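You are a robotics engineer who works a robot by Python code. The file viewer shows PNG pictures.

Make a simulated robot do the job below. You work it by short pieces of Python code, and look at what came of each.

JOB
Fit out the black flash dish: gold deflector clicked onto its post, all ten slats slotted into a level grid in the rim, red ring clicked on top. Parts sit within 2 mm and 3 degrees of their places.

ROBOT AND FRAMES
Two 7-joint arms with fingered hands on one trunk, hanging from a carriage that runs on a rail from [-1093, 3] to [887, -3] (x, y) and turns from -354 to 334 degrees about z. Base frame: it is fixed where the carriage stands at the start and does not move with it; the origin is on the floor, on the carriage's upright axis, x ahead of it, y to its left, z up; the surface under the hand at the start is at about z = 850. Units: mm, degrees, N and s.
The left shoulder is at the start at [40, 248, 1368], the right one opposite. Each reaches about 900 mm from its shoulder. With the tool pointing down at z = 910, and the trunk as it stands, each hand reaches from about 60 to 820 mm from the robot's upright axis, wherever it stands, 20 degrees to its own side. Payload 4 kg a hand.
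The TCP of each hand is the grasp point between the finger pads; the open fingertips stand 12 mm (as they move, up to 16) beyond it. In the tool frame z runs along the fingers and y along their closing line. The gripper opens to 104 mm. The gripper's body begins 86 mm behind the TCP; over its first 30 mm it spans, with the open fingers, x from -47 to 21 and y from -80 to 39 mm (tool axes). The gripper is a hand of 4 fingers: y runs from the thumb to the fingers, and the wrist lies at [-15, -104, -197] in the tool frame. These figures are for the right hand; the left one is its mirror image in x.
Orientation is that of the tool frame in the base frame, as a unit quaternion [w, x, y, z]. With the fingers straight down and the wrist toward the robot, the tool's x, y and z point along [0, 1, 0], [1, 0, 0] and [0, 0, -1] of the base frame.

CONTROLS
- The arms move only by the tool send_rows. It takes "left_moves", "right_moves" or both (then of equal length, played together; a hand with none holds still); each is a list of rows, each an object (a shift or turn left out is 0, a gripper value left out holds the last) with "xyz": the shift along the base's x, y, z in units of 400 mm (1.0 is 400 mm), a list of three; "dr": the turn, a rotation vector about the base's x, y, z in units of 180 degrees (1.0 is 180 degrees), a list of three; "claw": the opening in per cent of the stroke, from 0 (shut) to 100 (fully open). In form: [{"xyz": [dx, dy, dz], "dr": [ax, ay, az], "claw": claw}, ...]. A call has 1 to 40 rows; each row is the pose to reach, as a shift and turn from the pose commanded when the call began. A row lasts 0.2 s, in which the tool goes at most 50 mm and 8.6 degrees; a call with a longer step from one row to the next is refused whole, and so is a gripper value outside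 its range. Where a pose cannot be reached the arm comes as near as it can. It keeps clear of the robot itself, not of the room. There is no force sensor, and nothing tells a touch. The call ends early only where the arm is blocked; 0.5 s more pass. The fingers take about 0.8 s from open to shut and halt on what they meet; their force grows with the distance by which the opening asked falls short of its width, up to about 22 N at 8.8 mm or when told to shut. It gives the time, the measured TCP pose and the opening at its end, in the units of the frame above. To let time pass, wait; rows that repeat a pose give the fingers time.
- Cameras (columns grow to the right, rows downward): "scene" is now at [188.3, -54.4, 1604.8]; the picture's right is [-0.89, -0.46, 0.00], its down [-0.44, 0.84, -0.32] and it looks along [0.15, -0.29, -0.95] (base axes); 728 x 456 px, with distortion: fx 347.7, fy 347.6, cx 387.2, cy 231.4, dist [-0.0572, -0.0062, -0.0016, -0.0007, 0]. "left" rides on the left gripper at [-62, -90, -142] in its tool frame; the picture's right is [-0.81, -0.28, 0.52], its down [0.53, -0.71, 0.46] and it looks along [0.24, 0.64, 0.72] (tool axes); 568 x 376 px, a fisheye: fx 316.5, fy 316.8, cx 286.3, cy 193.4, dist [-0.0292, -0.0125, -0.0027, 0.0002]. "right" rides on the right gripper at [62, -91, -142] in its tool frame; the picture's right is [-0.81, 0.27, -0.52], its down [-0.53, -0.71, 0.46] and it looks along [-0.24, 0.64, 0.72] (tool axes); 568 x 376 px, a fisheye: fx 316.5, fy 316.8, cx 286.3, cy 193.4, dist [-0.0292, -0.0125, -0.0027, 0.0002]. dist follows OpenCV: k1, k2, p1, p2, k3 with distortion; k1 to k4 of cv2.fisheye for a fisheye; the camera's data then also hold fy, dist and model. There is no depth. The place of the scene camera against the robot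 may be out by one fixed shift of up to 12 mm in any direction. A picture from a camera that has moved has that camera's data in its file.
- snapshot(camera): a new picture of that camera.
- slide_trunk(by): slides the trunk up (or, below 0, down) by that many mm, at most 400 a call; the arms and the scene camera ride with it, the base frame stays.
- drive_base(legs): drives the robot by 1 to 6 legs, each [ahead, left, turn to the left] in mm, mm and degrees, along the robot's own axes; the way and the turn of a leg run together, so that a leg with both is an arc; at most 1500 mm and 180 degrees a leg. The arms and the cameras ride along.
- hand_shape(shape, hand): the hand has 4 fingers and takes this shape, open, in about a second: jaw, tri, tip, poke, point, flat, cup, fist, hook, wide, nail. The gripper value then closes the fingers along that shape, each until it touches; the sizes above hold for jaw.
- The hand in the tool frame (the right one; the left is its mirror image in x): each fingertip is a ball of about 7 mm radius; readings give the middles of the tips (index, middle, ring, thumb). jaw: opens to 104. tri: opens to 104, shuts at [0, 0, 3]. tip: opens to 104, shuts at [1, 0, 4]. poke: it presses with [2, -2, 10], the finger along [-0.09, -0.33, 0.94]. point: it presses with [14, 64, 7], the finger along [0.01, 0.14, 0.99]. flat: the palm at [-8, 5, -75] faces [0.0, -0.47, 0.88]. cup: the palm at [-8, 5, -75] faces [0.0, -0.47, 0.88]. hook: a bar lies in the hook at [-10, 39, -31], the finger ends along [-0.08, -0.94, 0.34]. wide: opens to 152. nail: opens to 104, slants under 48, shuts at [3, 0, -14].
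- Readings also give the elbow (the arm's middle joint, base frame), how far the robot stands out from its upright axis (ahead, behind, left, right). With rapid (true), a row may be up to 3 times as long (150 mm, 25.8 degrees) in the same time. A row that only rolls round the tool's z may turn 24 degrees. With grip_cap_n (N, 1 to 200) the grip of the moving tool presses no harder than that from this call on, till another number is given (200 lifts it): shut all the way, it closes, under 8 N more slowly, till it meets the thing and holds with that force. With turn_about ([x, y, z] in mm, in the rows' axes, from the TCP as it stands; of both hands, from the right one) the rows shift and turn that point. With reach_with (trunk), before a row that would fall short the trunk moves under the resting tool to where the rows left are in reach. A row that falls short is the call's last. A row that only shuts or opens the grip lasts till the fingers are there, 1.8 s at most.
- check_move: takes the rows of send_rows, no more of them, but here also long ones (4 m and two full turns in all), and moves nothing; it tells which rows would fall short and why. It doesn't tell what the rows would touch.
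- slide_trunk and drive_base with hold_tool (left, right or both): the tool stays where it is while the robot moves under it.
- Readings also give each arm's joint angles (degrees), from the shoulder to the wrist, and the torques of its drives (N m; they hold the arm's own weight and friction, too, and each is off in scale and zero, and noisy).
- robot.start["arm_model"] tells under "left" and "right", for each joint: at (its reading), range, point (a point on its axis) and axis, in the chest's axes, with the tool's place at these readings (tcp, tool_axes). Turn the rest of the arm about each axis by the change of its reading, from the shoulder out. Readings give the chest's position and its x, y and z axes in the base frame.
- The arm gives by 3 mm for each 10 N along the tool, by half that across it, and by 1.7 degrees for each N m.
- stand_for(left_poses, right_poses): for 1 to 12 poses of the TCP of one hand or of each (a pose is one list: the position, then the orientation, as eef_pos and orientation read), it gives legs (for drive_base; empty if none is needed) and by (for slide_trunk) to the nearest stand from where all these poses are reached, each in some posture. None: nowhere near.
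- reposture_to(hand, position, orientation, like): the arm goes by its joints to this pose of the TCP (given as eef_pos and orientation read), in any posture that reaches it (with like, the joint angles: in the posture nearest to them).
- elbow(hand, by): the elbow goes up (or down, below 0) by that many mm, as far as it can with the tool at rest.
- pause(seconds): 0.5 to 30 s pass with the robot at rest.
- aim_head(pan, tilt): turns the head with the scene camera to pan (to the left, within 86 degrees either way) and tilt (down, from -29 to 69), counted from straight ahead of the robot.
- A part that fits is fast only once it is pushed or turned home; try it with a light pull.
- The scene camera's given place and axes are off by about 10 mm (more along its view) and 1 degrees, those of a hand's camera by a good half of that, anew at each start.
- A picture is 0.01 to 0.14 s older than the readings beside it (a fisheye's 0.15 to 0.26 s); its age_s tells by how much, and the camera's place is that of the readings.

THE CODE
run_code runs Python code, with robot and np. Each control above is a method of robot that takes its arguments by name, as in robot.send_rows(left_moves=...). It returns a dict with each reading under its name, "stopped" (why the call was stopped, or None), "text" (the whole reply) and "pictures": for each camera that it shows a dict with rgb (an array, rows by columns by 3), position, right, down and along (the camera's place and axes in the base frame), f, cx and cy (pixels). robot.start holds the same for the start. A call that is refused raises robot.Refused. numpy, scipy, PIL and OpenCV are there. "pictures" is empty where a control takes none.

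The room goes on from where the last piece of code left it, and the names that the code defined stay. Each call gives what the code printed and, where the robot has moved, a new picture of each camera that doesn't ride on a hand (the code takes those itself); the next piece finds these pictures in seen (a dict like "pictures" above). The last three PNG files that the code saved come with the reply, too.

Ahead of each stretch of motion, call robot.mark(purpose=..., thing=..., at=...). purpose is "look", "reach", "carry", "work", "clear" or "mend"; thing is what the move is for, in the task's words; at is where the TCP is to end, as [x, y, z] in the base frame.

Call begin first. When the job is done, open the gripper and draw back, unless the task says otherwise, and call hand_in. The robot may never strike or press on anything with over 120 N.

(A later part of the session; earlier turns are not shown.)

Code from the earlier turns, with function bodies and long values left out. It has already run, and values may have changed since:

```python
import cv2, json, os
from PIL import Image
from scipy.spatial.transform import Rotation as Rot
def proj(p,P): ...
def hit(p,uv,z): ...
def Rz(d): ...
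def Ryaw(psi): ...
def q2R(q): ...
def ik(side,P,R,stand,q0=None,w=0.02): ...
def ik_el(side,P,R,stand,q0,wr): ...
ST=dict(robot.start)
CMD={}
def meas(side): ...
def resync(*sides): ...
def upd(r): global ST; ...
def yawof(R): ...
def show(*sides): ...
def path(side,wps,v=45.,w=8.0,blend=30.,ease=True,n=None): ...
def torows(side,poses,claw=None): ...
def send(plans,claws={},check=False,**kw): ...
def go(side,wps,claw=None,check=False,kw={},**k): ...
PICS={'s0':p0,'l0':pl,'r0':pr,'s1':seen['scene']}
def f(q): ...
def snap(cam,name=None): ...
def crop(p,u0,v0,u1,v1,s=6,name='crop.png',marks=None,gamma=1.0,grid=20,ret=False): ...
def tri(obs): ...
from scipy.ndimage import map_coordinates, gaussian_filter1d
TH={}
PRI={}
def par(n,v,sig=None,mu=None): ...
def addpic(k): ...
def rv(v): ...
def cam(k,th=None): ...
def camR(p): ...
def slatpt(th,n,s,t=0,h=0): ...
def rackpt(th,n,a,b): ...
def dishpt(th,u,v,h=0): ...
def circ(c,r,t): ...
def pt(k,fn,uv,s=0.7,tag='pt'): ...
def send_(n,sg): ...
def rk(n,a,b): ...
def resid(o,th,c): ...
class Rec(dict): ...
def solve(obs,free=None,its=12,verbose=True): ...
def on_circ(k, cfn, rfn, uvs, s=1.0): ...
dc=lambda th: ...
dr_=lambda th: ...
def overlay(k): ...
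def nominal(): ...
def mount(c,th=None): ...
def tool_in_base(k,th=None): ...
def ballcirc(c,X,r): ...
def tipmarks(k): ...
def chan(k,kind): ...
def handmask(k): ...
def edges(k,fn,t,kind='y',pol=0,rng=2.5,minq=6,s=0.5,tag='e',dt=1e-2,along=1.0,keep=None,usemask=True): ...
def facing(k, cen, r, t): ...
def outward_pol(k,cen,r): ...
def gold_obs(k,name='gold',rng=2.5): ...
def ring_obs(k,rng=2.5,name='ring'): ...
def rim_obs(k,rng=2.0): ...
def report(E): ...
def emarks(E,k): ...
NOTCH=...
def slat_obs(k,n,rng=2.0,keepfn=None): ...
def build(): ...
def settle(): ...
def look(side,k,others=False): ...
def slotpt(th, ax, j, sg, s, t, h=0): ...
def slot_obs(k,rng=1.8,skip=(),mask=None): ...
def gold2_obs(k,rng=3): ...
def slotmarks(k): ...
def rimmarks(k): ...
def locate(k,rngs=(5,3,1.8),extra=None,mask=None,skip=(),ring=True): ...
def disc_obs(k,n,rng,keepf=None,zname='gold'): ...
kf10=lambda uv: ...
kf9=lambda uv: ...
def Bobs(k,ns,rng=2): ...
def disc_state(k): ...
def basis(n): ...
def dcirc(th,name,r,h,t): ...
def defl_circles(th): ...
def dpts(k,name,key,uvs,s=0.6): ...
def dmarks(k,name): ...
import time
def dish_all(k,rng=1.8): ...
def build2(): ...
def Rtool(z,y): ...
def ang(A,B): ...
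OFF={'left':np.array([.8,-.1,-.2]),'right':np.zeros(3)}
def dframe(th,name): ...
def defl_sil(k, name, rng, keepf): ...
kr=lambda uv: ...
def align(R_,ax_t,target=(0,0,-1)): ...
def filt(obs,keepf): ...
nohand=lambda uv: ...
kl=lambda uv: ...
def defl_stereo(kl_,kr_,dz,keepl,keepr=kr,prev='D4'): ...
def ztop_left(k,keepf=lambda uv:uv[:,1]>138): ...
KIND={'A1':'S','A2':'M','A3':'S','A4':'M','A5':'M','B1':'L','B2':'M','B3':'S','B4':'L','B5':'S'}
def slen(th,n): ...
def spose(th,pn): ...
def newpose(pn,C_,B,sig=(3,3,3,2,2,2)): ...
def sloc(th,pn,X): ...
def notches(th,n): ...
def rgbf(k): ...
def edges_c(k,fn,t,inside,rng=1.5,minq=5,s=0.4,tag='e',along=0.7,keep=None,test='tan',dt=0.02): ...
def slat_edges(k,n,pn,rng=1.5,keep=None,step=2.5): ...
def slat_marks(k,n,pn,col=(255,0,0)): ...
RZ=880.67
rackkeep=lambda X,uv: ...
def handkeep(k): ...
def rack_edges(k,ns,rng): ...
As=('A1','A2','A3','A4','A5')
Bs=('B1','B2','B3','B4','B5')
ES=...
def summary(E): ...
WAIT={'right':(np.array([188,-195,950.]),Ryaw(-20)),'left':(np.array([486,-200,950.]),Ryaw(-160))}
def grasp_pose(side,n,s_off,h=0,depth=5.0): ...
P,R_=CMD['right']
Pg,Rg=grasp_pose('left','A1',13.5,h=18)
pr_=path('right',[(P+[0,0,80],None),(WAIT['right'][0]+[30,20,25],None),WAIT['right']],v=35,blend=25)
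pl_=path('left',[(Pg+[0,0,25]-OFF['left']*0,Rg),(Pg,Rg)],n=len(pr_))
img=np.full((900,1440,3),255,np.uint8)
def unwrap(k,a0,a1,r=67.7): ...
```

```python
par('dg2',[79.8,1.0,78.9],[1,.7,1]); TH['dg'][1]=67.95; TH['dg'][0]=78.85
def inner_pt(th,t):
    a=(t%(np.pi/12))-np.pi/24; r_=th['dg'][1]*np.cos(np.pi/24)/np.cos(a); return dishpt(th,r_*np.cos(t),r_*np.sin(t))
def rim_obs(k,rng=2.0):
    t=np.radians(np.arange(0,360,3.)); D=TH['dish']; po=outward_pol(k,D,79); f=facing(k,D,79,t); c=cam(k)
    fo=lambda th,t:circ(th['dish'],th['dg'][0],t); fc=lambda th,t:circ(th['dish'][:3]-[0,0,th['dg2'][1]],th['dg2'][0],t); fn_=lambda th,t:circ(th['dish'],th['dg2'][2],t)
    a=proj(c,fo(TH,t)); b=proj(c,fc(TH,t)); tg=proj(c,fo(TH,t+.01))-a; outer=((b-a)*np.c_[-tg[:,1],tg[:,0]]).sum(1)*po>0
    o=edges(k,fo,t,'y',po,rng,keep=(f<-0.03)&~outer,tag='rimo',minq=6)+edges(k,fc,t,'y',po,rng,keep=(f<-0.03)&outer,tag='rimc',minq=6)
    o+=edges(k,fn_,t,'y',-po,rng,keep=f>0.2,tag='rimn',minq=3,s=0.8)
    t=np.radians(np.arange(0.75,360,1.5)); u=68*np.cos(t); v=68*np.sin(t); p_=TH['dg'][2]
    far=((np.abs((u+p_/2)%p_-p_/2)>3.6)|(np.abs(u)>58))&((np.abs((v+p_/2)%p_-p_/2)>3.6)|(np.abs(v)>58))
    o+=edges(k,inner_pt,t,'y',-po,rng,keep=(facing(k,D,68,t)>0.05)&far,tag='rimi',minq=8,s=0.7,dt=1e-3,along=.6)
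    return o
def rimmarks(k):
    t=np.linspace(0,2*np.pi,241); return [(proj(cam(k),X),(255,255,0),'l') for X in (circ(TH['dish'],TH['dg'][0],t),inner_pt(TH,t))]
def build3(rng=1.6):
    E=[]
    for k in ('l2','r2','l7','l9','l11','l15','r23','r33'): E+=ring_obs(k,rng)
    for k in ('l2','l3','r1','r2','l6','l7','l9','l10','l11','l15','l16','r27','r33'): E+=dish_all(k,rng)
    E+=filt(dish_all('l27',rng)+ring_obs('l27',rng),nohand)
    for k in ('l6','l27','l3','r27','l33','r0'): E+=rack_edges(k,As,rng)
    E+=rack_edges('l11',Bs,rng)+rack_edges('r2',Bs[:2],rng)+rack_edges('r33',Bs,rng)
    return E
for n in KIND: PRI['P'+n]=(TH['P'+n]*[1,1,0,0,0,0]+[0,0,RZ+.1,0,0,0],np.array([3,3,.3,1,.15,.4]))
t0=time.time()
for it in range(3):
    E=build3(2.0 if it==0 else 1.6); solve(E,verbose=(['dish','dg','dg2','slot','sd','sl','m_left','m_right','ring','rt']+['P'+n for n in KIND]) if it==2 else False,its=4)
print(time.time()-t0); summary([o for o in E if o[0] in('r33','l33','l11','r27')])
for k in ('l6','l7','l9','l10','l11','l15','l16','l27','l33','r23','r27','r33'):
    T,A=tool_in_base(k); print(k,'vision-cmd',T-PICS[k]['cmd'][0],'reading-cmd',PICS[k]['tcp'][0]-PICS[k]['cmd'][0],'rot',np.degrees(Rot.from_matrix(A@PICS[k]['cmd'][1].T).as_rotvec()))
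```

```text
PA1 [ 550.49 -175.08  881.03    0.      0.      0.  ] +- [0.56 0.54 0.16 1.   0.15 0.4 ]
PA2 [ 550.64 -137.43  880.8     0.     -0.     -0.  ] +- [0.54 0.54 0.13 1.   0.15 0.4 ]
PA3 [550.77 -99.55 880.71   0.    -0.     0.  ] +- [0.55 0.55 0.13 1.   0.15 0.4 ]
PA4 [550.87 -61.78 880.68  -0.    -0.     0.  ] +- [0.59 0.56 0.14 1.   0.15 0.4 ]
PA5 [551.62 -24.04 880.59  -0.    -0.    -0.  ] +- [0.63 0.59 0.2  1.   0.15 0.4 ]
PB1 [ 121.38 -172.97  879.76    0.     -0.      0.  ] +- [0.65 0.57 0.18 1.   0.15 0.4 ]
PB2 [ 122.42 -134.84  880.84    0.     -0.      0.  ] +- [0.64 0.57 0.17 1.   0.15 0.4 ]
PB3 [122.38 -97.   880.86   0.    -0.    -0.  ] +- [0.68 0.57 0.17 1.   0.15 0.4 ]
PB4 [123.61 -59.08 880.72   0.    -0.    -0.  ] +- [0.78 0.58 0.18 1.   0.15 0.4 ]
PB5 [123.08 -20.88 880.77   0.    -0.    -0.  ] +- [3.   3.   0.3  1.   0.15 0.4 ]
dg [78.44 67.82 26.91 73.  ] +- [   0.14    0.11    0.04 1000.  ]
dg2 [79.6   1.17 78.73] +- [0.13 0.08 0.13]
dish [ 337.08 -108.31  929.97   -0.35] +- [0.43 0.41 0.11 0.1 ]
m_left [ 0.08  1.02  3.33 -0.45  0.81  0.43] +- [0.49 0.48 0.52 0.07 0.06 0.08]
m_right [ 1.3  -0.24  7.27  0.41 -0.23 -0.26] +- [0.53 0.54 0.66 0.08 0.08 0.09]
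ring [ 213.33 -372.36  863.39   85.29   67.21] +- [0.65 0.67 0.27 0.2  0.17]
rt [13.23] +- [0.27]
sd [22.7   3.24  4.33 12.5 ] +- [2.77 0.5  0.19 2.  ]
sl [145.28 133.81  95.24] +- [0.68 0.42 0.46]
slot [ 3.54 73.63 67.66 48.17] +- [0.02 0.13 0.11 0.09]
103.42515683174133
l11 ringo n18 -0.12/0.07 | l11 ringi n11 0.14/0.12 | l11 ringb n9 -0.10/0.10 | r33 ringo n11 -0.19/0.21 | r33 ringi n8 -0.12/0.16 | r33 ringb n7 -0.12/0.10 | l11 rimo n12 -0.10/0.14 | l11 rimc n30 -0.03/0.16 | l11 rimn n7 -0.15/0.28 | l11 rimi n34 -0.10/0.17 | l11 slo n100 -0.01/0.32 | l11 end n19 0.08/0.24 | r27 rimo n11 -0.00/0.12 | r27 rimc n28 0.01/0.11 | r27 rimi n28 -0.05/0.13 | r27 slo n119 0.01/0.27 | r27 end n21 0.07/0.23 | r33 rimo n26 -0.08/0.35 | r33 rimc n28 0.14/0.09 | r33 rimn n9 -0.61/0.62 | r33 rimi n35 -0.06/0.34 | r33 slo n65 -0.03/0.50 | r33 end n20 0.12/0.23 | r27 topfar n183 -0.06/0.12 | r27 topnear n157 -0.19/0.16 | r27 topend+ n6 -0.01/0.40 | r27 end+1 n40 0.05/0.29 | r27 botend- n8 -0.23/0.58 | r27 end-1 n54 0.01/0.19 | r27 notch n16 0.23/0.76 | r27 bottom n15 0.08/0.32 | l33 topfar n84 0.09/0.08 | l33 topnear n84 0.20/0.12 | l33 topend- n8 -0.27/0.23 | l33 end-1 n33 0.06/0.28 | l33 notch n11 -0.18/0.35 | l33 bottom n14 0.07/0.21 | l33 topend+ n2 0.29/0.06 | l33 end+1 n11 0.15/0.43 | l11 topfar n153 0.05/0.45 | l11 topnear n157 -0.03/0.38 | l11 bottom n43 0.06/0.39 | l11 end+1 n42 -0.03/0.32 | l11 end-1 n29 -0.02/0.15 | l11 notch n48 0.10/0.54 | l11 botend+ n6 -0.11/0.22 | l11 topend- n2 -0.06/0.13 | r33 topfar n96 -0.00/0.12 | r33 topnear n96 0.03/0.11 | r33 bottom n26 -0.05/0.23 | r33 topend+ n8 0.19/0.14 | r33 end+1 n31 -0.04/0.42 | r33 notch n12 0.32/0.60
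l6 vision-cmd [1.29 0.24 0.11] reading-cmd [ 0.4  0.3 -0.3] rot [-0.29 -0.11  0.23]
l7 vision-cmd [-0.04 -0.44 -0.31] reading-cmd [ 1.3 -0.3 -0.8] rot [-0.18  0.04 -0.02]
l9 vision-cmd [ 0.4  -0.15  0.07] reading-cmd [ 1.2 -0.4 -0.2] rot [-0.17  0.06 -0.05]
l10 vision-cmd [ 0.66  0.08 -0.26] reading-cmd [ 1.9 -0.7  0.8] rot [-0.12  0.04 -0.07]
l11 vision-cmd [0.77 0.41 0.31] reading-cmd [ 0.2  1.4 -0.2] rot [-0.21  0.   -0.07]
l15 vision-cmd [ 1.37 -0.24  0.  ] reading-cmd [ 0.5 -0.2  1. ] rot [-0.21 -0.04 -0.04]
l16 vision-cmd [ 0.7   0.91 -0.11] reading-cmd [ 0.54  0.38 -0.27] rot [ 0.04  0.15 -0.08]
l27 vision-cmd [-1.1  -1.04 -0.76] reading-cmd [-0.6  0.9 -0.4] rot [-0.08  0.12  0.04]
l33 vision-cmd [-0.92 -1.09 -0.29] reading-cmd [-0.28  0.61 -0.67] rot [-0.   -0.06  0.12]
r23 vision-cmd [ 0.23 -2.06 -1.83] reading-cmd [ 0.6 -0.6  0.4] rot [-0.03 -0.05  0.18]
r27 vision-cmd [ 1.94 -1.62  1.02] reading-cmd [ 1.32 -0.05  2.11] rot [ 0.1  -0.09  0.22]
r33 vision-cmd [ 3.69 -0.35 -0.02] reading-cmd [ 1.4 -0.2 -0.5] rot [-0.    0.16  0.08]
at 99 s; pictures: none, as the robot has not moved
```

```python
for n in KIND: TH['P'+n+'_B'][:]=Rz(-.37).ravel(); PRI['P'+n+'_B']=(TH['P'+n+'_B'].copy(),np.full(9,1e-6))
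TH['sd'][:]=[24.92,3.2,4.3,12.5]
def allfree(): return [n for n in TH if not n.endswith('_B')]
t0=time.time()
for it in range(3):
    E=build3(2.0 if it==0 else 1.6); solve(E,free=allfree(),verbose=(['dish','dg','dg2','slot','sd','sl','m_left','m_right','ring','rt']+['P'+n for n in KIND]) if it==2 else False,its=4)
print(time.time()-t0); summary([o for o in E if o[0] in('r33','l33','l11','r27')])
for k in ('l6','l7','l9','l10','l11','l15','l16','l27','l33','r23','r27','r33'):
    T,A=tool_in_base(k); print(k,'vision-cmd',T-PICS[k]['cmd'][0],'reading-cmd',PICS[k]['tcp'][0]-PICS[k]['cmd'][0],'rot',np.degrees(Rot.from_matrix(A@PICS[k]['cmd'][1].T).as_rotvec()))
crop(PICS['r33'],70,0,280,160,6,'a.png',gamma=0.7,marks=rimmarks('r33')+slotmarks('r33')+emarks(E,'r33'))
```

```text
PA1 [ 550.52 -175.18  880.89   -0.2    -0.06    0.09] +- [0.54 0.49 0.15 0.51 0.11 0.1 ]
PA2 [ 550.71 -137.4   880.81    0.33    0.03    0.02] +- [0.54 0.49 0.13 0.12 0.07 0.08]
PA3 [550.81 -99.53 880.7    0.24  -0.03   0.03] +- [0.54 0.5  0.12 0.31 0.1  0.09]
PA4 [551.04 -61.75 880.72   0.12  -0.02   0.03] +- [0.55 0.51 0.13 0.17 0.09 0.09]
PA5 [551.33 -24.05 880.7   -0.04  -0.01  -0.03] +- [0.56 0.54 0.16 0.28 0.12 0.11]
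PB1 [ 122.03 -172.86  880.56    0.1     0.08    0.07] +- [0.57 0.51 0.16 0.23 0.09 0.1 ]
PB2 [ 122.31 -134.9   880.57   -0.7     0.07    0.  ] +- [0.56 0.51 0.15 0.23 0.11 0.1 ]
PB3 [122.39 -96.97 880.64  -0.65   0.02  -0.06] +- [0.59 0.51 0.15 0.51 0.13 0.11]
PB4 [122.67 -59.   880.54   0.26  -0.03   0.06] +- [0.57 0.52 0.16 0.17 0.11 0.09]
PB5 [123.05 -20.91 880.75   0.06  -0.    -0.17] +- [0.58 0.55 0.25 0.48 0.14 0.13]
dg [78.43 67.82 26.91 73.  ] +- [   0.14    0.11    0.04 1000.  ]
dg2 [79.6   1.17 78.73] +- [0.13 0.08 0.13]
dish [ 337.05 -108.27  929.94   -0.36] +- [0.43 0.41 0.11 0.08]
m_left [ 0.13  0.99  3.33 -0.46  0.81  0.44] +- [0.48 0.48 0.51 0.06 0.06 0.07]
m_right [ 1.41 -0.25  7.21  0.41 -0.25 -0.26] +- [0.53 0.54 0.65 0.08 0.08 0.08]
ring [ 213.29 -372.34  863.3    85.31   67.21] +- [0.59 0.64 0.26 0.2  0.17]
rt [13.2] +- [0.27]
sd [25.04  3.25  4.29 12.5 ] +- [0.1  0.02 0.13 2.  ]
sl [145.74 133.37  94.66] +- [0.37 0.23 0.18]
slot [ 3.54 73.64 67.67 48.17] +- [0.02 0.13 0.11 0.09]
91.3514051437378
l11 ringo n18 -0.07/0.09 | l11 ringi n11 0.03/0.11 | l11 ringb n9 -0.21/0.11 | r33 ringo n11 -0.21/0.19 | r33 ringi n8 -0.05/0.18 | r33 ringb n7 -0.03/0.11 | l11 rimo n11 -0.08/0.14 | l11 rimc n31 -0.03/0.17 | l11 rimn n7 -0.13/0.27 | l11 rimi n34 -0.08/0.17 | l11 slo n100 -0.02/0.31 | l11 end n19 0.09/0.25 | r27 rimo n10 0.00/0.12 | r27 rimc n29 0.01/0.11 | r27 rimi n28 -0.05/0.12 | r27 slo n119 0.00/0.27 | r27 end n21 0.07/0.23 | r33 rimo n26 -0.07/0.36 | r33 rimc n28 0.14/0.10 | r33 rimn n9 -0.63/0.63 | r33 rimi n35 -0.05/0.32 | r33 slo n65 -0.02/0.50 | r33 end n20 0.11/0.25 | r27 topfar n182 -0.07/0.12 | r27 topnear n155 -0.23/0.17 | r27 topend+ n6 0.17/0.64 | r27 end+1 n33 0.07/0.31 | r27 botend- n8 0.04/0.47 | r27 end-1 n54 0.03/0.21 | r27 notch n11 -0.03/0.64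 | r27 bottom n17 0.28/0.39 | l33 topfar n83 0.09/0.10 | l33 topnear n83 0.19/0.10 | l33 botend- n4 -0.12/0.49 | l33 end-1 n33 0.05/0.36 | l33 notch n11 -0.25/0.44 | l33 bottom n12 0.09/0.27 | l33 topend+ n2 0.28/0.03 | l33 end+1 n11 0.21/0.41 | l33 topend- n4 -0.46/0.14 | l11 topfar n188 -0.01/0.11 | l11 topnear n156 -0.02/0.13 | l11 bottom n46 -0.07/0.35 | l11 botend+ n7 -0.30/0.49 | l11 end+1 n53 -0.06/0.33 | l11 end-1 n30 0.01/0.17 | l11 notch n28 -0.03/0.23 | l11 topend- n4 0.09/0.11 | r33 topfar n95 -0.01/0.11 | r33 topnear n74 -0.03/0.11 | r33 bottom n27 -0.01/0.23 | r33 topend+ n8 0.31/0.21 | r33 end+1 n31 0.03/0.27 | r33 notch n16 0.10/0.46
l6 vision-cmd [ 1.14  0.3  -0.06] reading-cmd [ 0.4  0.3 -0.3] rot [-0.27 -0.07  0.23]
l7 vision-cmd [-0.04 -0.43 -0.31] reading-cmd [ 1.3 -0.3 -0.8] rot [-0.18  0.03 -0.02]
l9 vision-cmd [ 0.4  -0.15  0.06] reading-cmd [ 1.2 -0.4 -0.2] rot [-0.17  0.06 -0.05]
l10 vision-cmd [ 0.67  0.09 -0.27] reading-cmd [ 1.9 -0.7  0.8] rot [-0.13  0.04 -0.07]
l11 vision-cmd [0.76 0.43 0.29] reading-cmd [ 0.2  1.4 -0.2] rot [-0.18  0.   -0.08]
l15 vision-cmd [ 1.36 -0.24 -0.02] reading-cmd [ 0.5 -0.2  1. ] rot [-0.21 -0.04 -0.04]
l16 vision-cmd [ 0.7   0.92 -0.12] reading-cmd [ 0.54  0.38 -0.27] rot [ 0.04  0.16 -0.09]
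l27 vision-cmd [-1.07 -1.03 -0.68] reading-cmd [-0.6  0.9 -0.4] rot [-0.07  0.11  0.04]
l33 vision-cmd [-0.87 -1.03 -0.17] reading-cmd [-0.28  0.61 -0.67] rot [-0.   -0.08  0.13]
r23 vision-cmd [ 0.23 -2.06 -1.91] reading-cmd [ 0.6 -0.6  0.4] rot [-0.03 -0.04  0.18]
r27 vision-cmd [ 1.92 -1.55  0.91] reading-cmd [ 1.32 -0.05  2.11] rot [ 0.1  -0.09  0.2 ]
r33 vision-cmd [ 3.69 -0.35 -0.04] reading-cmd [ 1.4 -0.2 -0.5] rot [0.01 0.19 0.09]
at 99 s; pictures: a.png
```

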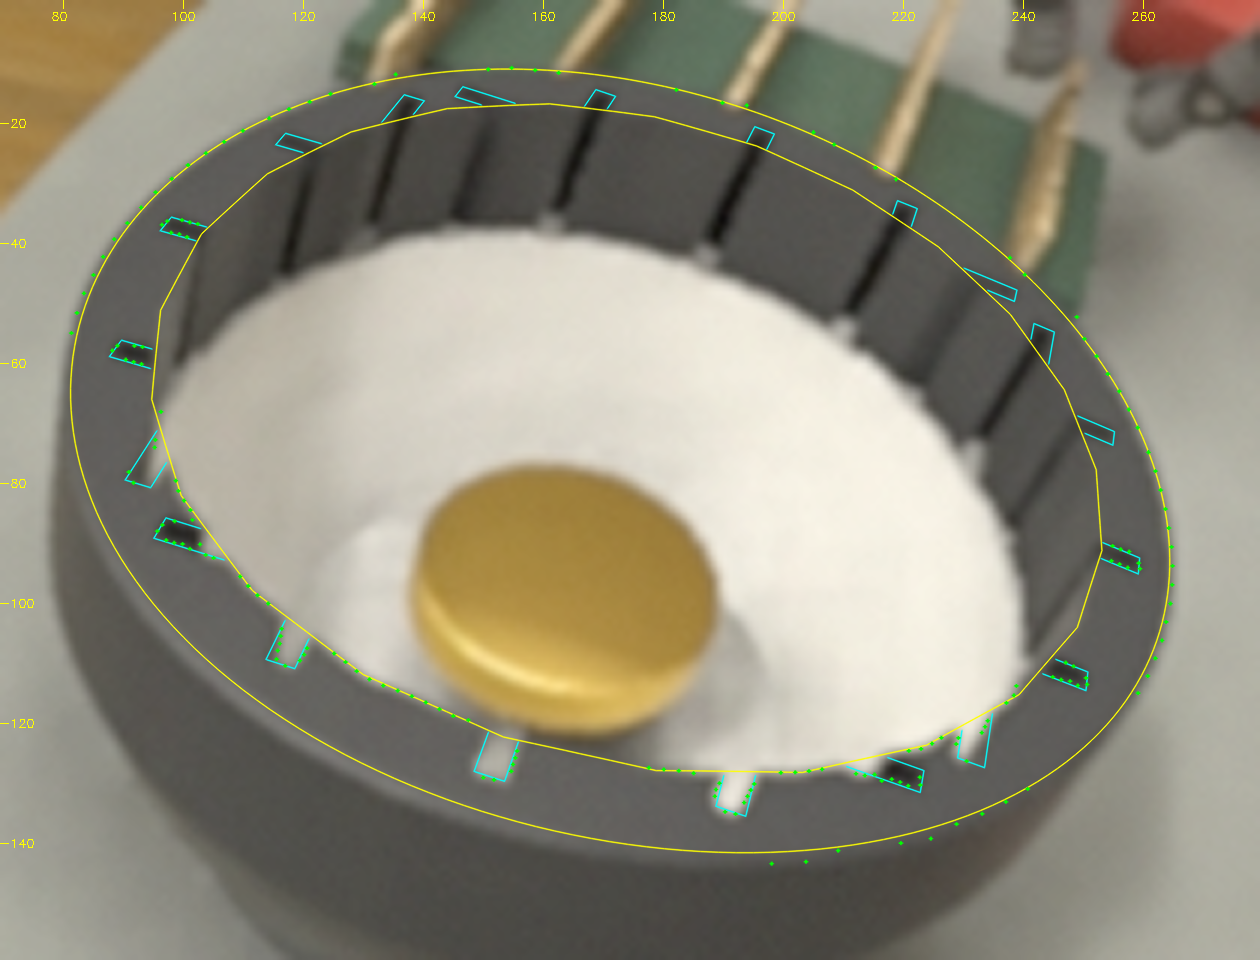

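```python
def slot_obs(k,rng=1.8,skip=(),mask=None):
    c=cam(k); out=[]; w=TH['slot'][0]
    for ax in (0,1):
      for j in range(-2,3):
        if (ax,j) in skip: continue
        for sg in (1,-1):
            e=TH['slot'][1+abs(j)]; X=slotpt(TH,ax,j,sg,e-2,0); dv=c['position']-X; D=np.linalg.norm(dv); mpp=D/316.
            uv=proj(c,X)[0]
            if not(5<uv[0]<562 and 5<uv[1]<370) or dv[2]/D<0.5: continue
            ac=Rz(TH['dish'][3])[:,1-ax]
            for sd in (1,-1):
                b=j*TH['dg'][2]+sd*w/2; s0=np.sqrt(TH['dg'][1]**2-b*b); s=np.arange(s0+1.2*mpp+.5,e-1.2*mpp-.3,max(0.8,1.5*mpp))
                if len(s)==0: continue
                near=(dv@ac)*sd>0; al=Rz(TH['dish'][3])[:,ax]*sg
                fn=lambda th,t,ax=ax,j=j,sg=sg,sd=sd:slotpt(th,ax,j,sg,t,sd*th['slot'][0]/2); pol=0
                if not near:
                    # width of the wall seen below this edge, before the ray leaves the slot
                    depth=np.full(len(s),24.); dl=dv@al
                    if dl>0: depth=np.minimum(depth,(s-s0)*dv[2]/dl)
                    s=s[abs(dv@ac)/dv[2]*depth/mpp>3]
                    if len(s)==0: continue
                    a=proj(c,fn(TH,s[:1]))[0]; tg=proj(c,fn(TH,s[:1]+.1))[0]-a; pol=np.sign(np.array([-tg[1],tg[0]])@(a-proj(c,slotpt(TH,ax,j,sg,s[:1],0))[0]))
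                keep=None if mask is None else mask(fn(TH,s))
                out+=edges(k,fn,s,'y',pol,min(rng,1.6/mpp),minq=4,s=0.4,tag='slot%d,%d,%d,%d'%(ax,j,sg,sd),along=0.4,keep=keep)
            tt=np.array([-.6,.6]); fn=lambda th,t,ax=ax,j=j,sg=sg:slotpt(th,ax,j,sg,th['slot'][1+abs(j)]+0*t,t); keep=None if mask is None else mask(fn(TH,tt))
            out+=edges(k,fn,tt,'y',0,rng,minq=4,s=0.6,tag='end%d,%d,%d'%(ax,j,sg),along=0.4,keep=keep)
    return out
def corrected(side,k,Tdes,Rdes):
    T,A=tool_in_base(k); Pc,Rc_=PICS[k]['cmd']; return Pc+(Tdes-T),Rdes@A.T@Rc_
RZ=880.7
Pg,Rg=grasp_pose('left','A1',13.5); Pn,Rn=corrected('left','l33',Pg,Rg); print(Pg,Pn)
go('left',[(Pn+[0,0,9],Rn),(Pn,Rn)],v=8,blend=3)
send({'left':[(Pn,Rn)]},{'left':0},grip_cap_n=14); settle(); show('left'); print(ST['left_fingertips'])
look('left','l34'); locate('l34',extra=lambda rng:rack_edges('l34',As[1:],min(rng,3)))
def fit_held(k,n,pn,rngs=(3,2,1.5),others=(),keep=None):
    for rng in rngs:
        g=slat_edges(k,n,pn,rng,keep=keep or handkeep(k))
        for k2,kp in others: g+=slat_edges(k2,n,pn,rng,keep=kp)
        sd=solve(g,free=[pn],verbose=False,its=6)
    return g,sd[pn]
C_,Rm=spose(TH,'PA1'); newpose('H',C_,Rm,(1,1,.3,3,1,1)); hk=handkeep('l34')
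g,sd=fit_held('l34','A1','H',keep=lambda X,uv:rackkeep(X,uv)&hk(X,uv)); print(TH['H'],sd,TH['PA1']); summary(g)
T,A=tool_in_base('l34'); print('tool',T,T-CMD['left'][0],'slat in tool',A.T@(TH['H'][:3]-T))
crop(PICS['l34'],200,170,420,330,6,'a.png',gamma=0.8,marks=slat_marks('l34','A1','H')+tipmarks('l34')+emarks(g,'l34'))
```

```text
[ 564.02 -175.25  879.4 ] [ 564.89 -174.22  879.57]
left meas [ 564.9 -174.7  880.6] cmd [ 564.89 -174.22  879.57] yaw -90.11 zaxis(deg) [-0.11  0.  ] w 0.4 q [-49.9, 10.3, -7.5, 102.2, -26.0, -16.9, 36.3] el [638.2, 182.2, 1320.3]
t 101.3 base [334.3, 0.5, -90.7] chest z 1549.9 out [249.0, 262.0, 362.0, 582.0]
[[-8.8, 4.6, 3.5], [10.3, 3.8, 3.2], [25.2, -6.5, -62.4], [-0.2, -9.3, 3.1]]
[ 550.67 -173.82  880.9     0.65    0.     -0.36] [0.11 0.22 0.29 2.16 0.44 0.36] [ 550.52 -175.18  880.89   -0.2    -0.06    0.09]
l34 topfar n13 -0.01/0.10 | l34 topnear n13 -0.02/0.16 | l34 botend- n1 0.56/0.00 | l34 end-1 n11 -0.08/0.38 | l34 notch n5 -0.45/0.33
tool [ 564.52 -175.44  880.48] [-0.37 -1.22  0.92] slat in tool [-13.86  -1.6   -0.43]
at 101 s; pictures: scene, a.png
```

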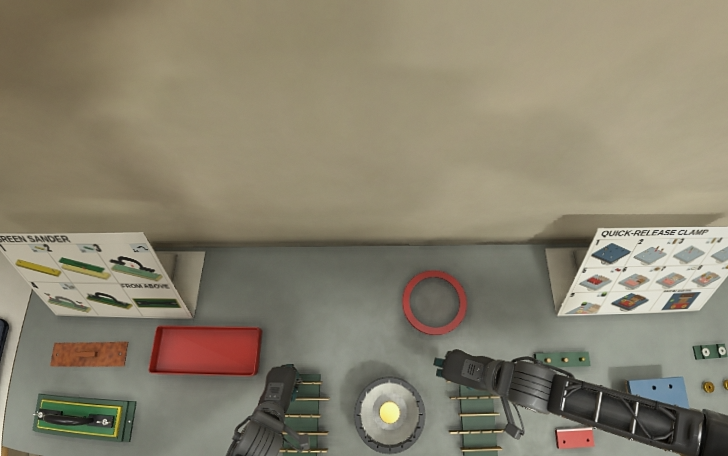

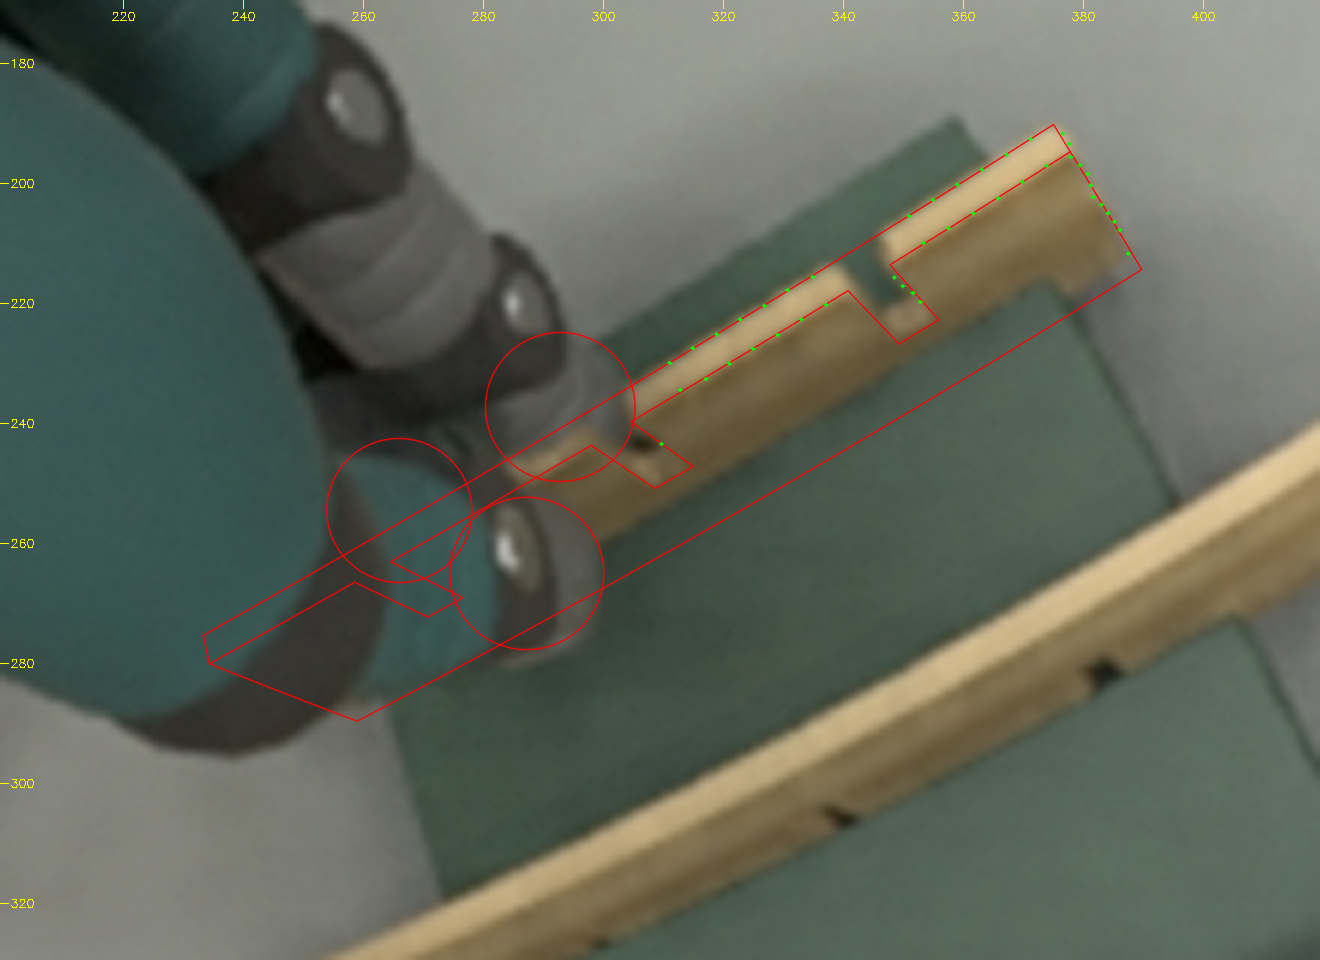

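```python
def seat(ax,j,h=0):
    """middle of the top face and axes of a slat seated in slot (ax,j), raised by h"""
    C_=slotpt(TH,ax,j,1,0.,0.,h); return C_,Rz(TH['dish'][3])
Cs,Rs=seat(0,-2,25+8)
robot.mark(purpose='carry',thing='short slat, notches up',at=[float(x) for x in Cs+[13.8,-2.3,-23]])
P,R_=CMD['left']; tgt=Cs+[13.85,-2.2,-0.4]-[0,-.5,0]
go('left',[(P+[0,0,14],None)],v=7)
go('left',[(np.r_[P[:2],975],None),(np.r_[tgt[:2],975],None),(tgt,None)],v=40,blend=30); settle(); show('left'); print(ST['left_fingertips'])
look('left','l35'); look('right','r35')
crop(PICS['l35'],130,100,568,376,3,'a.png',gamma=0.8,marks=rimmarks('l35')+slotmarks('l35'))
crop(PICS['r35'],70,0,330,170,5,'b.png',gamma=0.7,marks=rimmarks('r33')+slotmarks('r33'))
```

```text
left meas [ 352.  -163.7  963.4] cmd [ 350.56 -163.79  962.54] yaw -90.11 zaxis(deg) [ 0. -0.] w 0.4 q [-39.6, 11.4, -45.6, 108.8, -56.2, -53.3, 66.0] el [622.0, 145.2, 1286.7]
t 105.4 base [334.3, 0.5, -90.7] chest z 1549.3 out [249.0, 231.0, 360.0, 583.0]
[[-7.9, 4.8, 4.7], [9.4, 6.7, 3.6], [25.2, -4.1, -65.4], [0.0, -7.7, 1.7]]
at 105 s; pictures: scene, a.png, b.png
```

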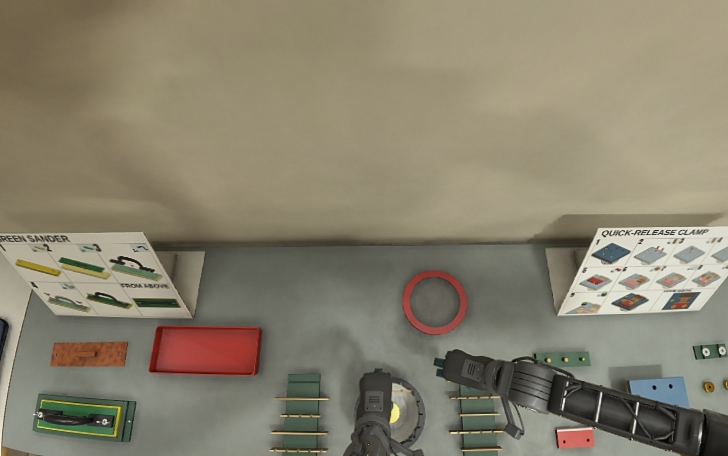

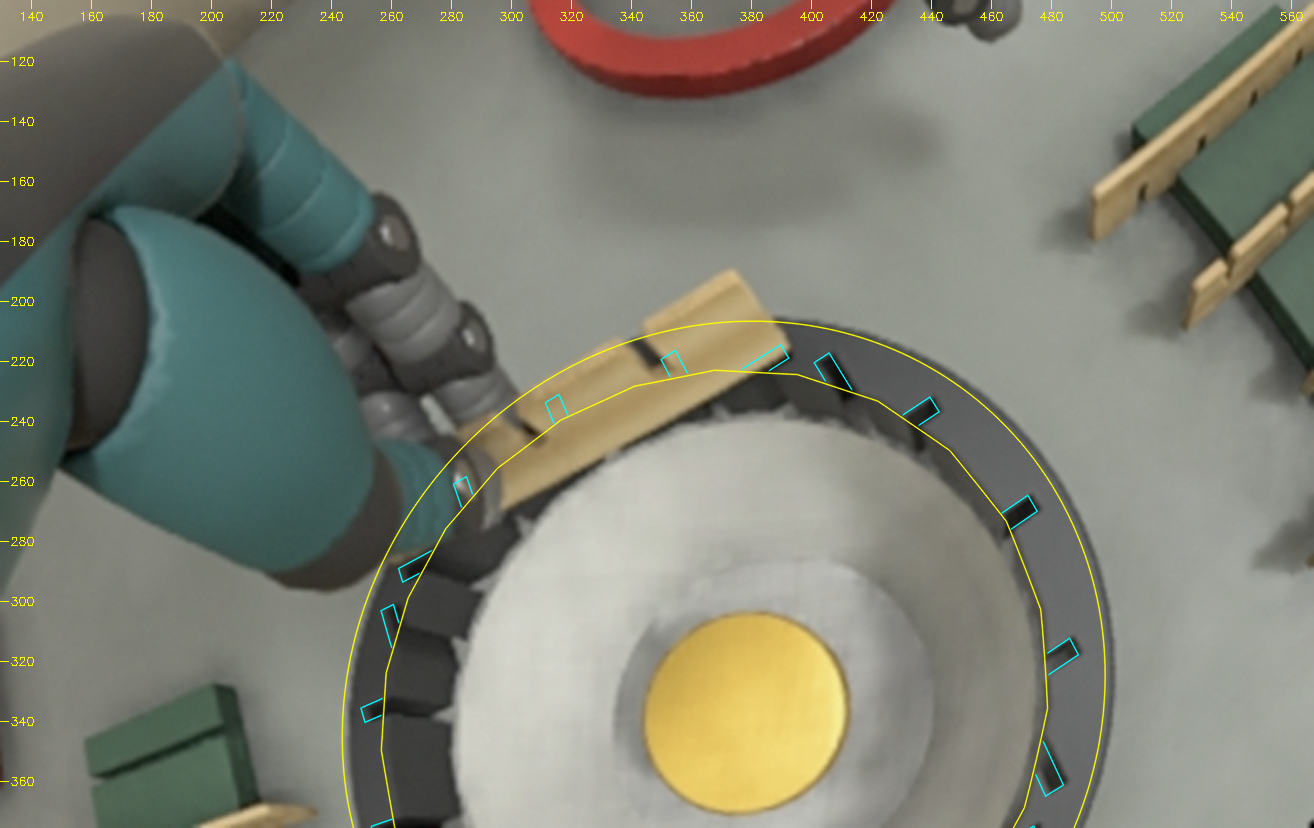

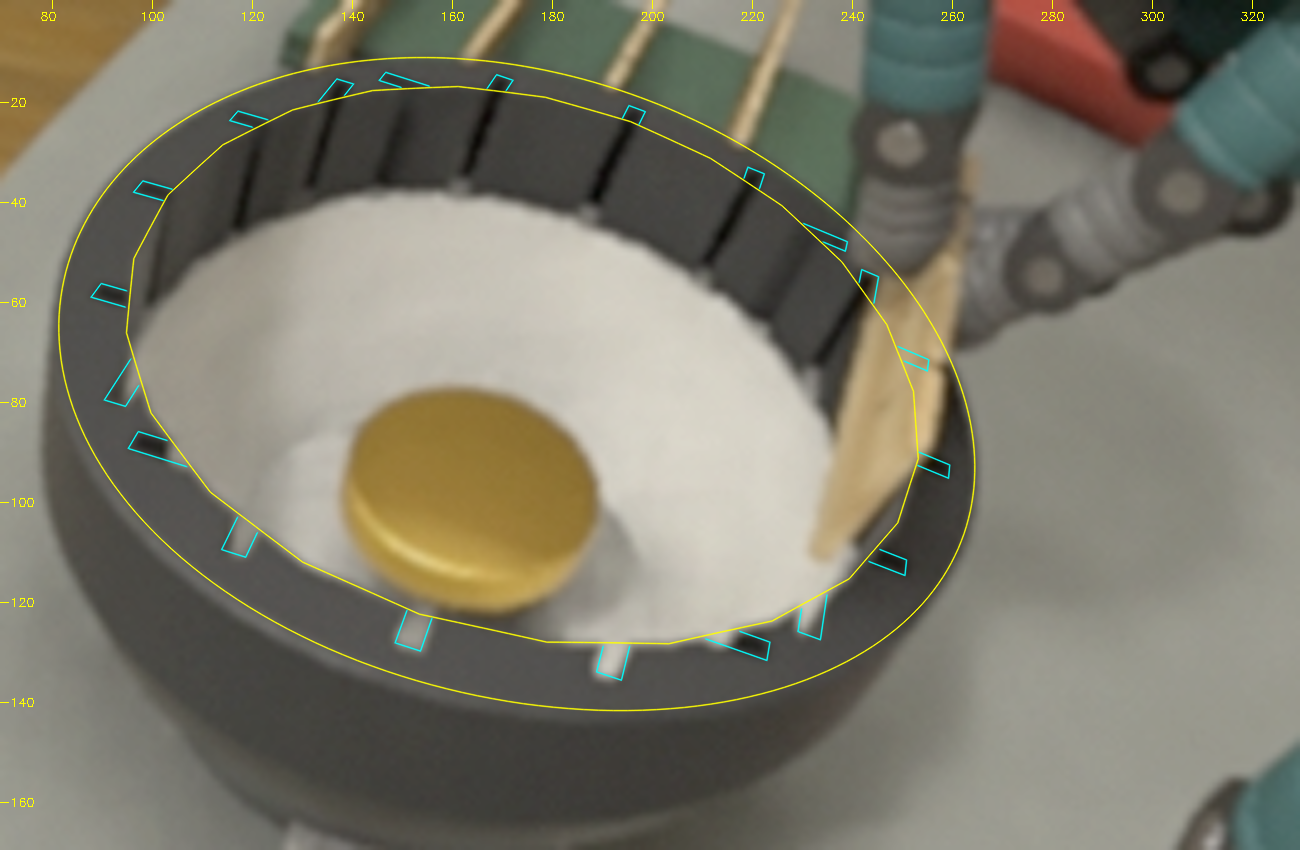

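```python
PLACED={}    # name -> pose name
def box_hit(c0,X,C_,Rm,half,cen):
    o=Rm.T@(c0-C_)-cen; d=(X-c0)@Rm; d=np.where(np.abs(d)<1e-9,1e-9,d)
    t1=(-half-o)/d; t2=(half-o)/d; tn=np.minimum(t1,t2).max(1); tf=np.maximum(t1,t2).min(1)
    return (tn<tf)&(tn<1)&(tf>0)
def seg_dist(c0,X,a,b):
    ts=np.linspace(0,1,12)[:,None]; Q=a+(b-a)*ts; d=X-c0; Ln=np.linalg.norm(d,axis=1); u=d/Ln[:,None]
    w=Q-c0; al=np.clip(u@w.T,0,Ln[:,None]); return np.linalg.norm(w[None]-al[...,None]*u[:,None],axis=2).min(1)
def hand_caps(k):
    T,A=tool_in_base(k); tp=np.array(PICS[k]['tips']); sx=1 if PICS[k]['cam']=='right' else -1; caps=[]
    for x in tp[:2]:
        a=x; b=x+[0,17,-13]; c=np.array([x[0],max(42,x[1]+22),-42]); d=np.array([x[0],35,-85]); caps+=[(a,b,9),(b,c,11),(c,d,12)]
    a=tp[3]; b=a+[0,-13,-17]; c=np.array([0,min(-38,a[1]-22),-50]); caps+=[(a,b,10),(b,c,13),(c,np.array([0,-50,-95]),22)]
    caps+=[(tp[2],np.array([-25*sx,35,-60]),12),(np.array([-12*sx,10,-95]),np.array([-12*sx,-100,-195]),45),(np.array([62*sx,-90,-150]),np.array([30*sx,-80,-170]),25)]
    return [(T+A@a,T+A@b,r) for a,b,r in caps]
def visfn(k,other=None,slats=(),pad=1.0,rim=False):
    c=cam(k); c0=c['position']; m=handmask(k); caps=hand_caps(other) if other else []
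    def f(X,uv=None):
        X=np.atleast_2d(X); uv=proj(c,X) if uv is None else uv
        ok=m[np.clip(uv[:,1].round().astype(int),0,375),np.clip(uv[:,0].round().astype(int),0,567)]==0
        for a,b,r in caps: ok&=seg_dist(c0,X,a,b)>r
        for n,pn in slats:
            C_,Rm=spose(TH,pn); ok&=~box_hit(c0,X,C_,Rm,np.array([slen(TH,n)/2+pad,1.6+pad,12.5+pad]),np.array([0,0,-12.5]))
        if rim:
            zt=TH['dish'][2]; low=X[:,2]<zt+0.6; tt=(zt+.6-c0[2])/(X[:,2]-c0[2]); Q=c0+(X-c0)*tt[:,None]
            ok&=~(low&((np.hypot(*(Q-TH['dish'][:3]).T[:2])>66)|(np.hypot(*(X-TH['dish'][:3]).T[:2])>66)))
        return ok
    return f
def filt3(obs,vf):
    out=[]
    for o in obs:
        k,fn,uv,nr,s,tag=o; m=vf(fn(TH),uv)
        if m.all(): out.append(o)
        elif m.any(): out.append((k,(lambda th,fn=fn,m=m:fn(th)[m]),uv[m],nr[m],s,tag))
    return out
INRACK=set(KIND)-{'A1'}
def locate2(k,other=None,slats=(),rngs=(5,3,1.6),rack=True):
    for rng in rngs:
        vf=visfn(k,other,slats,pad=1.0+(rng if rng>2 else 0)*.6)
        e=rim_obs(k,rng)+ring_obs(k,rng)+(slot_obs(k,skip=[s for s in SEATED.values()]) if rng<4 else [])
        if rack and rng<4: 
            c=cam(k); e+=rack_edges(k,[n for n in INRACK if np.linalg.norm(c['position']-TH['P'+n][:3])<330],min(rng,2))
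        e=filt3(e,vf); sd=solve(e,free=['d_'+k],verbose=False,its=5)
    return e
SEATED={}
def rel_slot(pn,n,ax,j):
    """offsets of the held slat from its slot: along, across (at both bottom corners), heights, roll"""
    Cs,_=seat(ax,j); B=Rz(TH['dish'][3]+(90 if ax else 0)); C_,Rm=spose(TH,pn); L_=slen(TH,n)
    if Rm[:,0]@B[:,0]<0: B=B@Rz(180)
    e=[B.T@(sloc(TH,pn,[s*L_/2,0,-25])-Cs) for s in (-1,1)]; r_=np.degrees(Rot.from_matrix(B.T@Rm).as_rotvec())
    print('%s: along %.2f | across ends %.2f %.2f | bottom height ends %.2f %.2f | roll %.2f pitch %.2f yaw %.2f'%(n,(e[0][0]+e[1][0])/2,e[0][1],e[1][1],e[0][2],e[1][2],*r_))
    return B
T,A=tool_in_base('l35'); newpose('H',T+A@np.array([-13.86,-0.3,-0.4]),Rz(-.4)@rv([10,0,0]),(3,3,3,8,3,3))
TH['d_r35'][:]=TH['d_r33']+np.r_[PICS['r33']['position']-PICS['r35']['position'],0,0,0]
El=locate2('l35','r35',[('A1','H')]); T,A=tool_in_base('l35'); newpose('H',T+A@np.array([-13.86,-0.3,-0.4]),Rz(-.4)@rv([10,0,0]),(3,3,3,8,3,3))
Er=locate2('r35','l35',[('A1','H')],rngs=(1.6,))
g,sd=fit_held('l35','A1','H',(4,3,2,1.5),keep=visfn('l35','r35')); print('mono',TH['H'],sd); rel_slot('H','A1',0,-2)
g,sd=fit_held('l35','A1','H',(3,2,1.5),keep=visfn('l35','r35'),others=[('r35',visfn('r35','l35'))]); print('stereo',TH['H'],sd); rel_slot('H','A1',0,-2); summary(g)
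print('tool-cmd',T-CMD['left'][0],'slat in tool',A.T@(TH['H'][:3]-T))
crop(PICS['l35'],230,170,430,310,6,'a.png',gamma=0.8,marks=rimmarks('l35')+slotmarks('l35')+slat_marks('l35','A1','H')+emarks(g+El,'l35'))
crop(PICS['r35'],200,15,290,135,9,'b.png',gamma=0.8,marks=slotmarks('r35')+slat_marks('r35','A1','H')+emarks(g+Er,'r35'),grid=10)
```

```text
mono [ 336.86 -162.34  967.17   -2.84    3.51   -4.9 ] [0.09 0.62 0.97 0.38 0.47 0.41]
A1: along -1.43 | across ends 6.53 -0.66 | bottom height ends 15.95 9.02 | roll 7.16 pitch 3.92 yaw -4.62
stereo [ 336.94 -163.73  964.79   -2.09    3.73   -4.68] [0.07 0.11 0.21 0.18 0.26 0.16]
A1: along -1.42 | across ends 5.23 -1.51 | bottom height ends 13.79 6.51 | roll 7.90 pitch 4.12 yaw -4.39
l35 topfar n13 0.09/0.17 | l35 topnear n13 -0.06/0.23 | l35 bottom n19 -0.02/0.20 | l35 botend- n2 0.01/0.01 | l35 end-1 n11 -0.15/0.26 | l35 notch n5 -0.96/0.15 | r35 topfar n10 -0.02/0.33 | r35 topnear n15 0.24/0.37 | r35 bottom n28 0.00/0.42 | r35 topend+ n1 0.11/0.00 | r35 end+1 n1 0.94/0.00 | r35 botend- n2 0.77/0.03 | r35 end-1 n9 0.09/0.20
tool-cmd [ 0.09 -0.19  0.43] slat in tool [-13.71  -0.19  -1.84]
at 105 s; pictures: a.png, b.png
```

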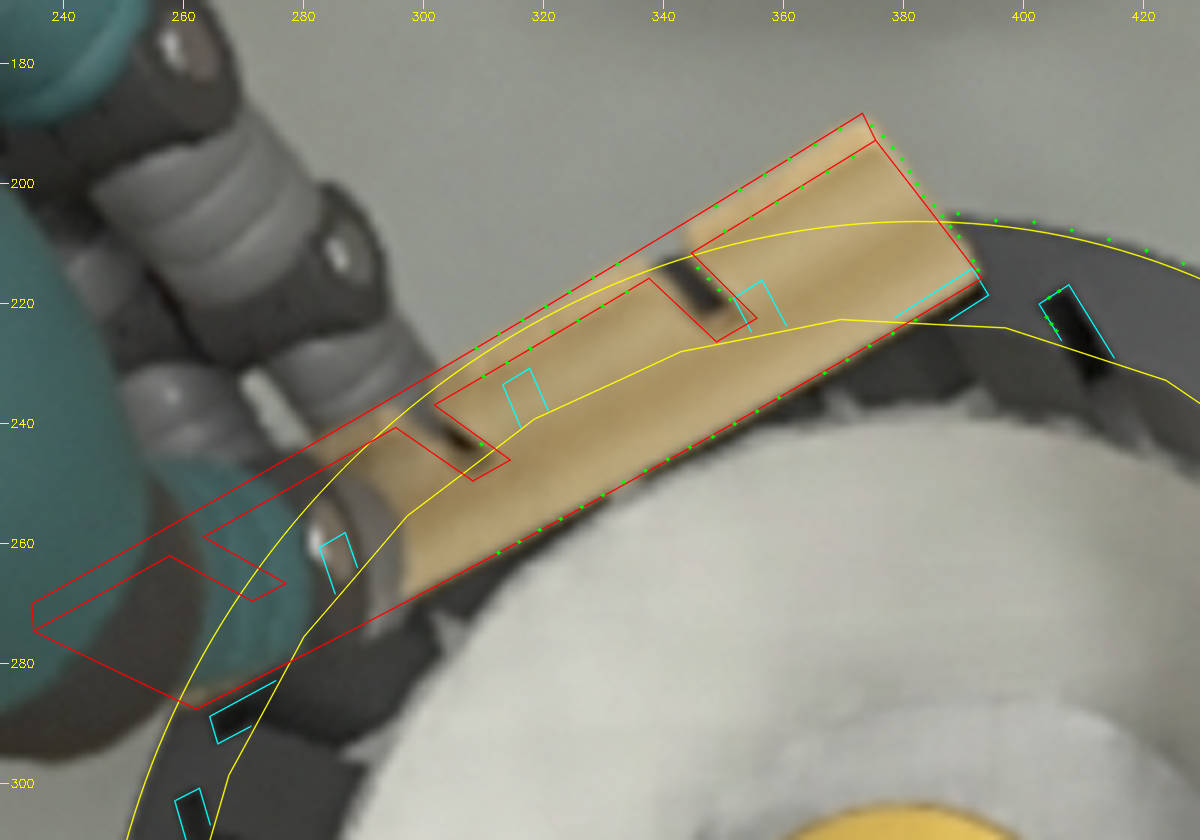

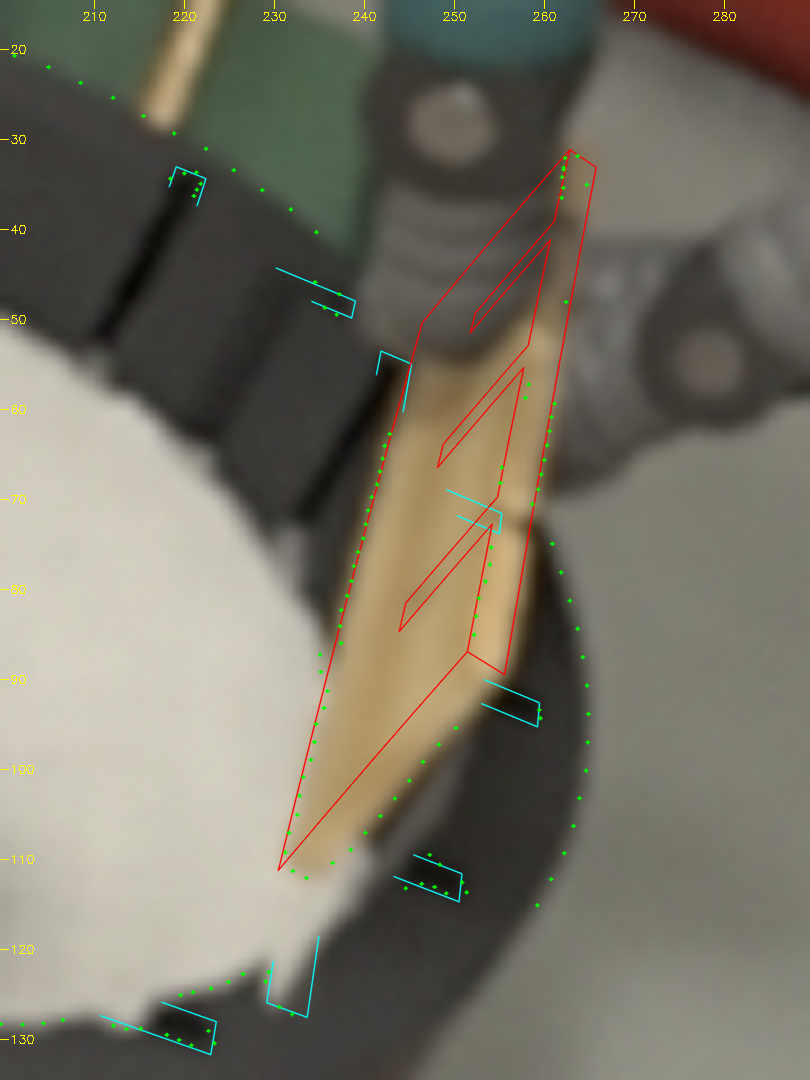

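```python
def slat_target(pn,ax,j,h,da=(0,0)):
    C_,Rm=spose(TH,pn); B=Rz(TH['dish'][3]+(90 if ax else 0))
    if Rm[:,0]@B[:,0]<0: B=B@Rz(180)
    return seat(ax,j,25+h)[0]+B@np.array([da[0],da[1],0]),B
def hand_for(side,k,pn,Cd,Bd):
    """commanded pose that takes the held slat (measured in picture k) to Cd,Bd"""
    C_,Rm=spose(TH,pn); T,A=tool_in_base(k); dR=Bd@Rm.T
    return corrected(side,k,Cd+dR@(T-C_),dR@A)
NK=[35]
def measure(side,n,ax,j,prev,pn='H',rngs=(3,2,1.5),plot=True):
    oth='right' if side=='left' else 'left'; NK[0]+=1; k=side[0]+str(NK[0]); k2=oth[0]+str(NK[0]); p2=oth[0]+prev[1:]
    C_,Rm=spose(TH,pn); T0,A0=tool_in_base(prev); Cl=A0.T@(C_-T0); Rl=A0.T@Rm
    look(side,k); look(oth,k2)
    for kk,pp in ((k,prev),(k2,p2)):
        PRI['d_'+kk]=(np.zeros(6),np.array([1.5,1.5,1.5,.2,.2,.2]))
        if np.linalg.norm(PICS[kk]['cmd'][0]-PICS[pp]['cmd'][0])<25:     # start from the previous offset to the command
            Tp,Ap=tool_in_base(pp); Tn,An=tool_in_base(kk); TH['d_'+kk][:3]+=(Tp-PICS[pp]['cmd'][0])-(Tn-PICS[kk]['cmd'][0])
    T,A=tool_in_base(k); newpose(pn,T+A@Cl,A@Rl,(2,2,2,3,2,2)); sl=[(n,pn)]+list(PLACED.items())
    El=locate2(k,k2,sl); T,A=tool_in_base(k); newpose(pn,T+A@Cl,A@Rl,(2,2,2,3,2,2))
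    Er=locate2(k2,k,sl,rngs=(2.5,1.6))
    pl=list(PLACED.items())
    g,sd=fit_held(k,n,pn,rngs,keep=visfn(k,k2,pl,rim=True),others=[(k2,visfn(k2,k,pl,rim=True))])
    rel_slot(pn,n,ax,j); print('  moved in grip',TH[pn][:3]-PRI[pn][0][:3],TH[pn][3:],'sd',sd,'tool-cmd',T-CMD[side][0])
    if plot:
        ims=[]
        for kk,ee in ((k,El),(k2,Er)):
            L_=slen(TH,n); uv=proj(cam(kk),sloc(TH,pn,[[s*L_/2,0,z] for s in(-1,0,1) for z in (0,-30)])); u0,v0=np.maximum(uv.min(0).astype(int)-14,0); u1,v1=np.minimum(uv.max(0).astype(int)+14,[568,376])
            s_=max(2,min(8,int(820/(v1-v0)),int(1000/(u1-u0))))
            ims.append(crop(PICS[kk],u0,v0,u1,v1,s_,gamma=0.75,ret=True,marks=slotmarks(kk)+slat_marks(kk,n,pn)+emarks(g,kk)))
        hh=max(i.shape[0] for i in ims); Image.fromarray(np.hstack([np.pad(i,((0,hh-i.shape[0]),(0,6),(0,0))) for i in ims])).save('a.png')
    return k,g
Cd,Bd=slat_target('H',0,-2,2.5); Pn,Rn=hand_for('left','l35','H',Cd,Bd); print(Pn,CMD['left'][0],ang(Rn,CMD['left'][1]))
go('left',[(Pn+[0,0,3],Rn),(Pn,Rn)],v=5,w=4,blend=1); settle(); show('left'); print(ST['left_fingertips'])
k,g=measure('left','A1',0,-2,'l35'); summary(g)
```

```text
[ 350.41 -161.28  956.15] [ 350.56 -163.79  962.54] 9.93561653834325
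left meas [ 351.9 -160.   956.1] cmd [ 350.41 -161.28  956.15] yaw -86.48 zaxis(deg) [ 4.37 -7.62] w 0.4 q [-37.9, 10.4, -50.1, 101.8, -72.4, -58.2, 81.1] el [618.3, 140.8, 1281.6]
t 107.2 base [334.3, 0.5, -90.7] chest z 1549.5 out [249.0, 226.0, 352.0, 583.0]
[[-7.2, 5.0, 3.7], [7.9, 6.4, 3.5], [25.2, -4.1, -65.4], [0.1, -6.6, 2.8]]
A1: along 0.11 | across ends -3.59 1.08 | bottom height ends 0.53 2.70 | roll -0.89 pitch -1.34 yaw 2.82
  moved in grip [-0.28 -0.93 -0.37] [-0.95 -1.31  3.1 ] sd [0.09 0.11 0.17 0.17 0.27 0.14] tool-cmd [-0.11 -0.21 -0.08]
l36 topfar n14 0.06/0.15 | l36 topnear n14 0.09/0.21 | l36 bottom n18 -0.04/0.14 | l36 end-1 n11 -0.17/0.25 | l36 notch n6 -1.06/0.19 | r36 topfar n13 -0.04/0.17 | r36 topnear n20 0.05/0.40 | r36 bottom n27 0.04/0.44 | r36 topend+ n1 0.31/0.00 | r36 end+1 n1 0.13/0.00 | r36 end-1 n9 0.10/0.05
at 107 s; pictures: scene, a.png
```

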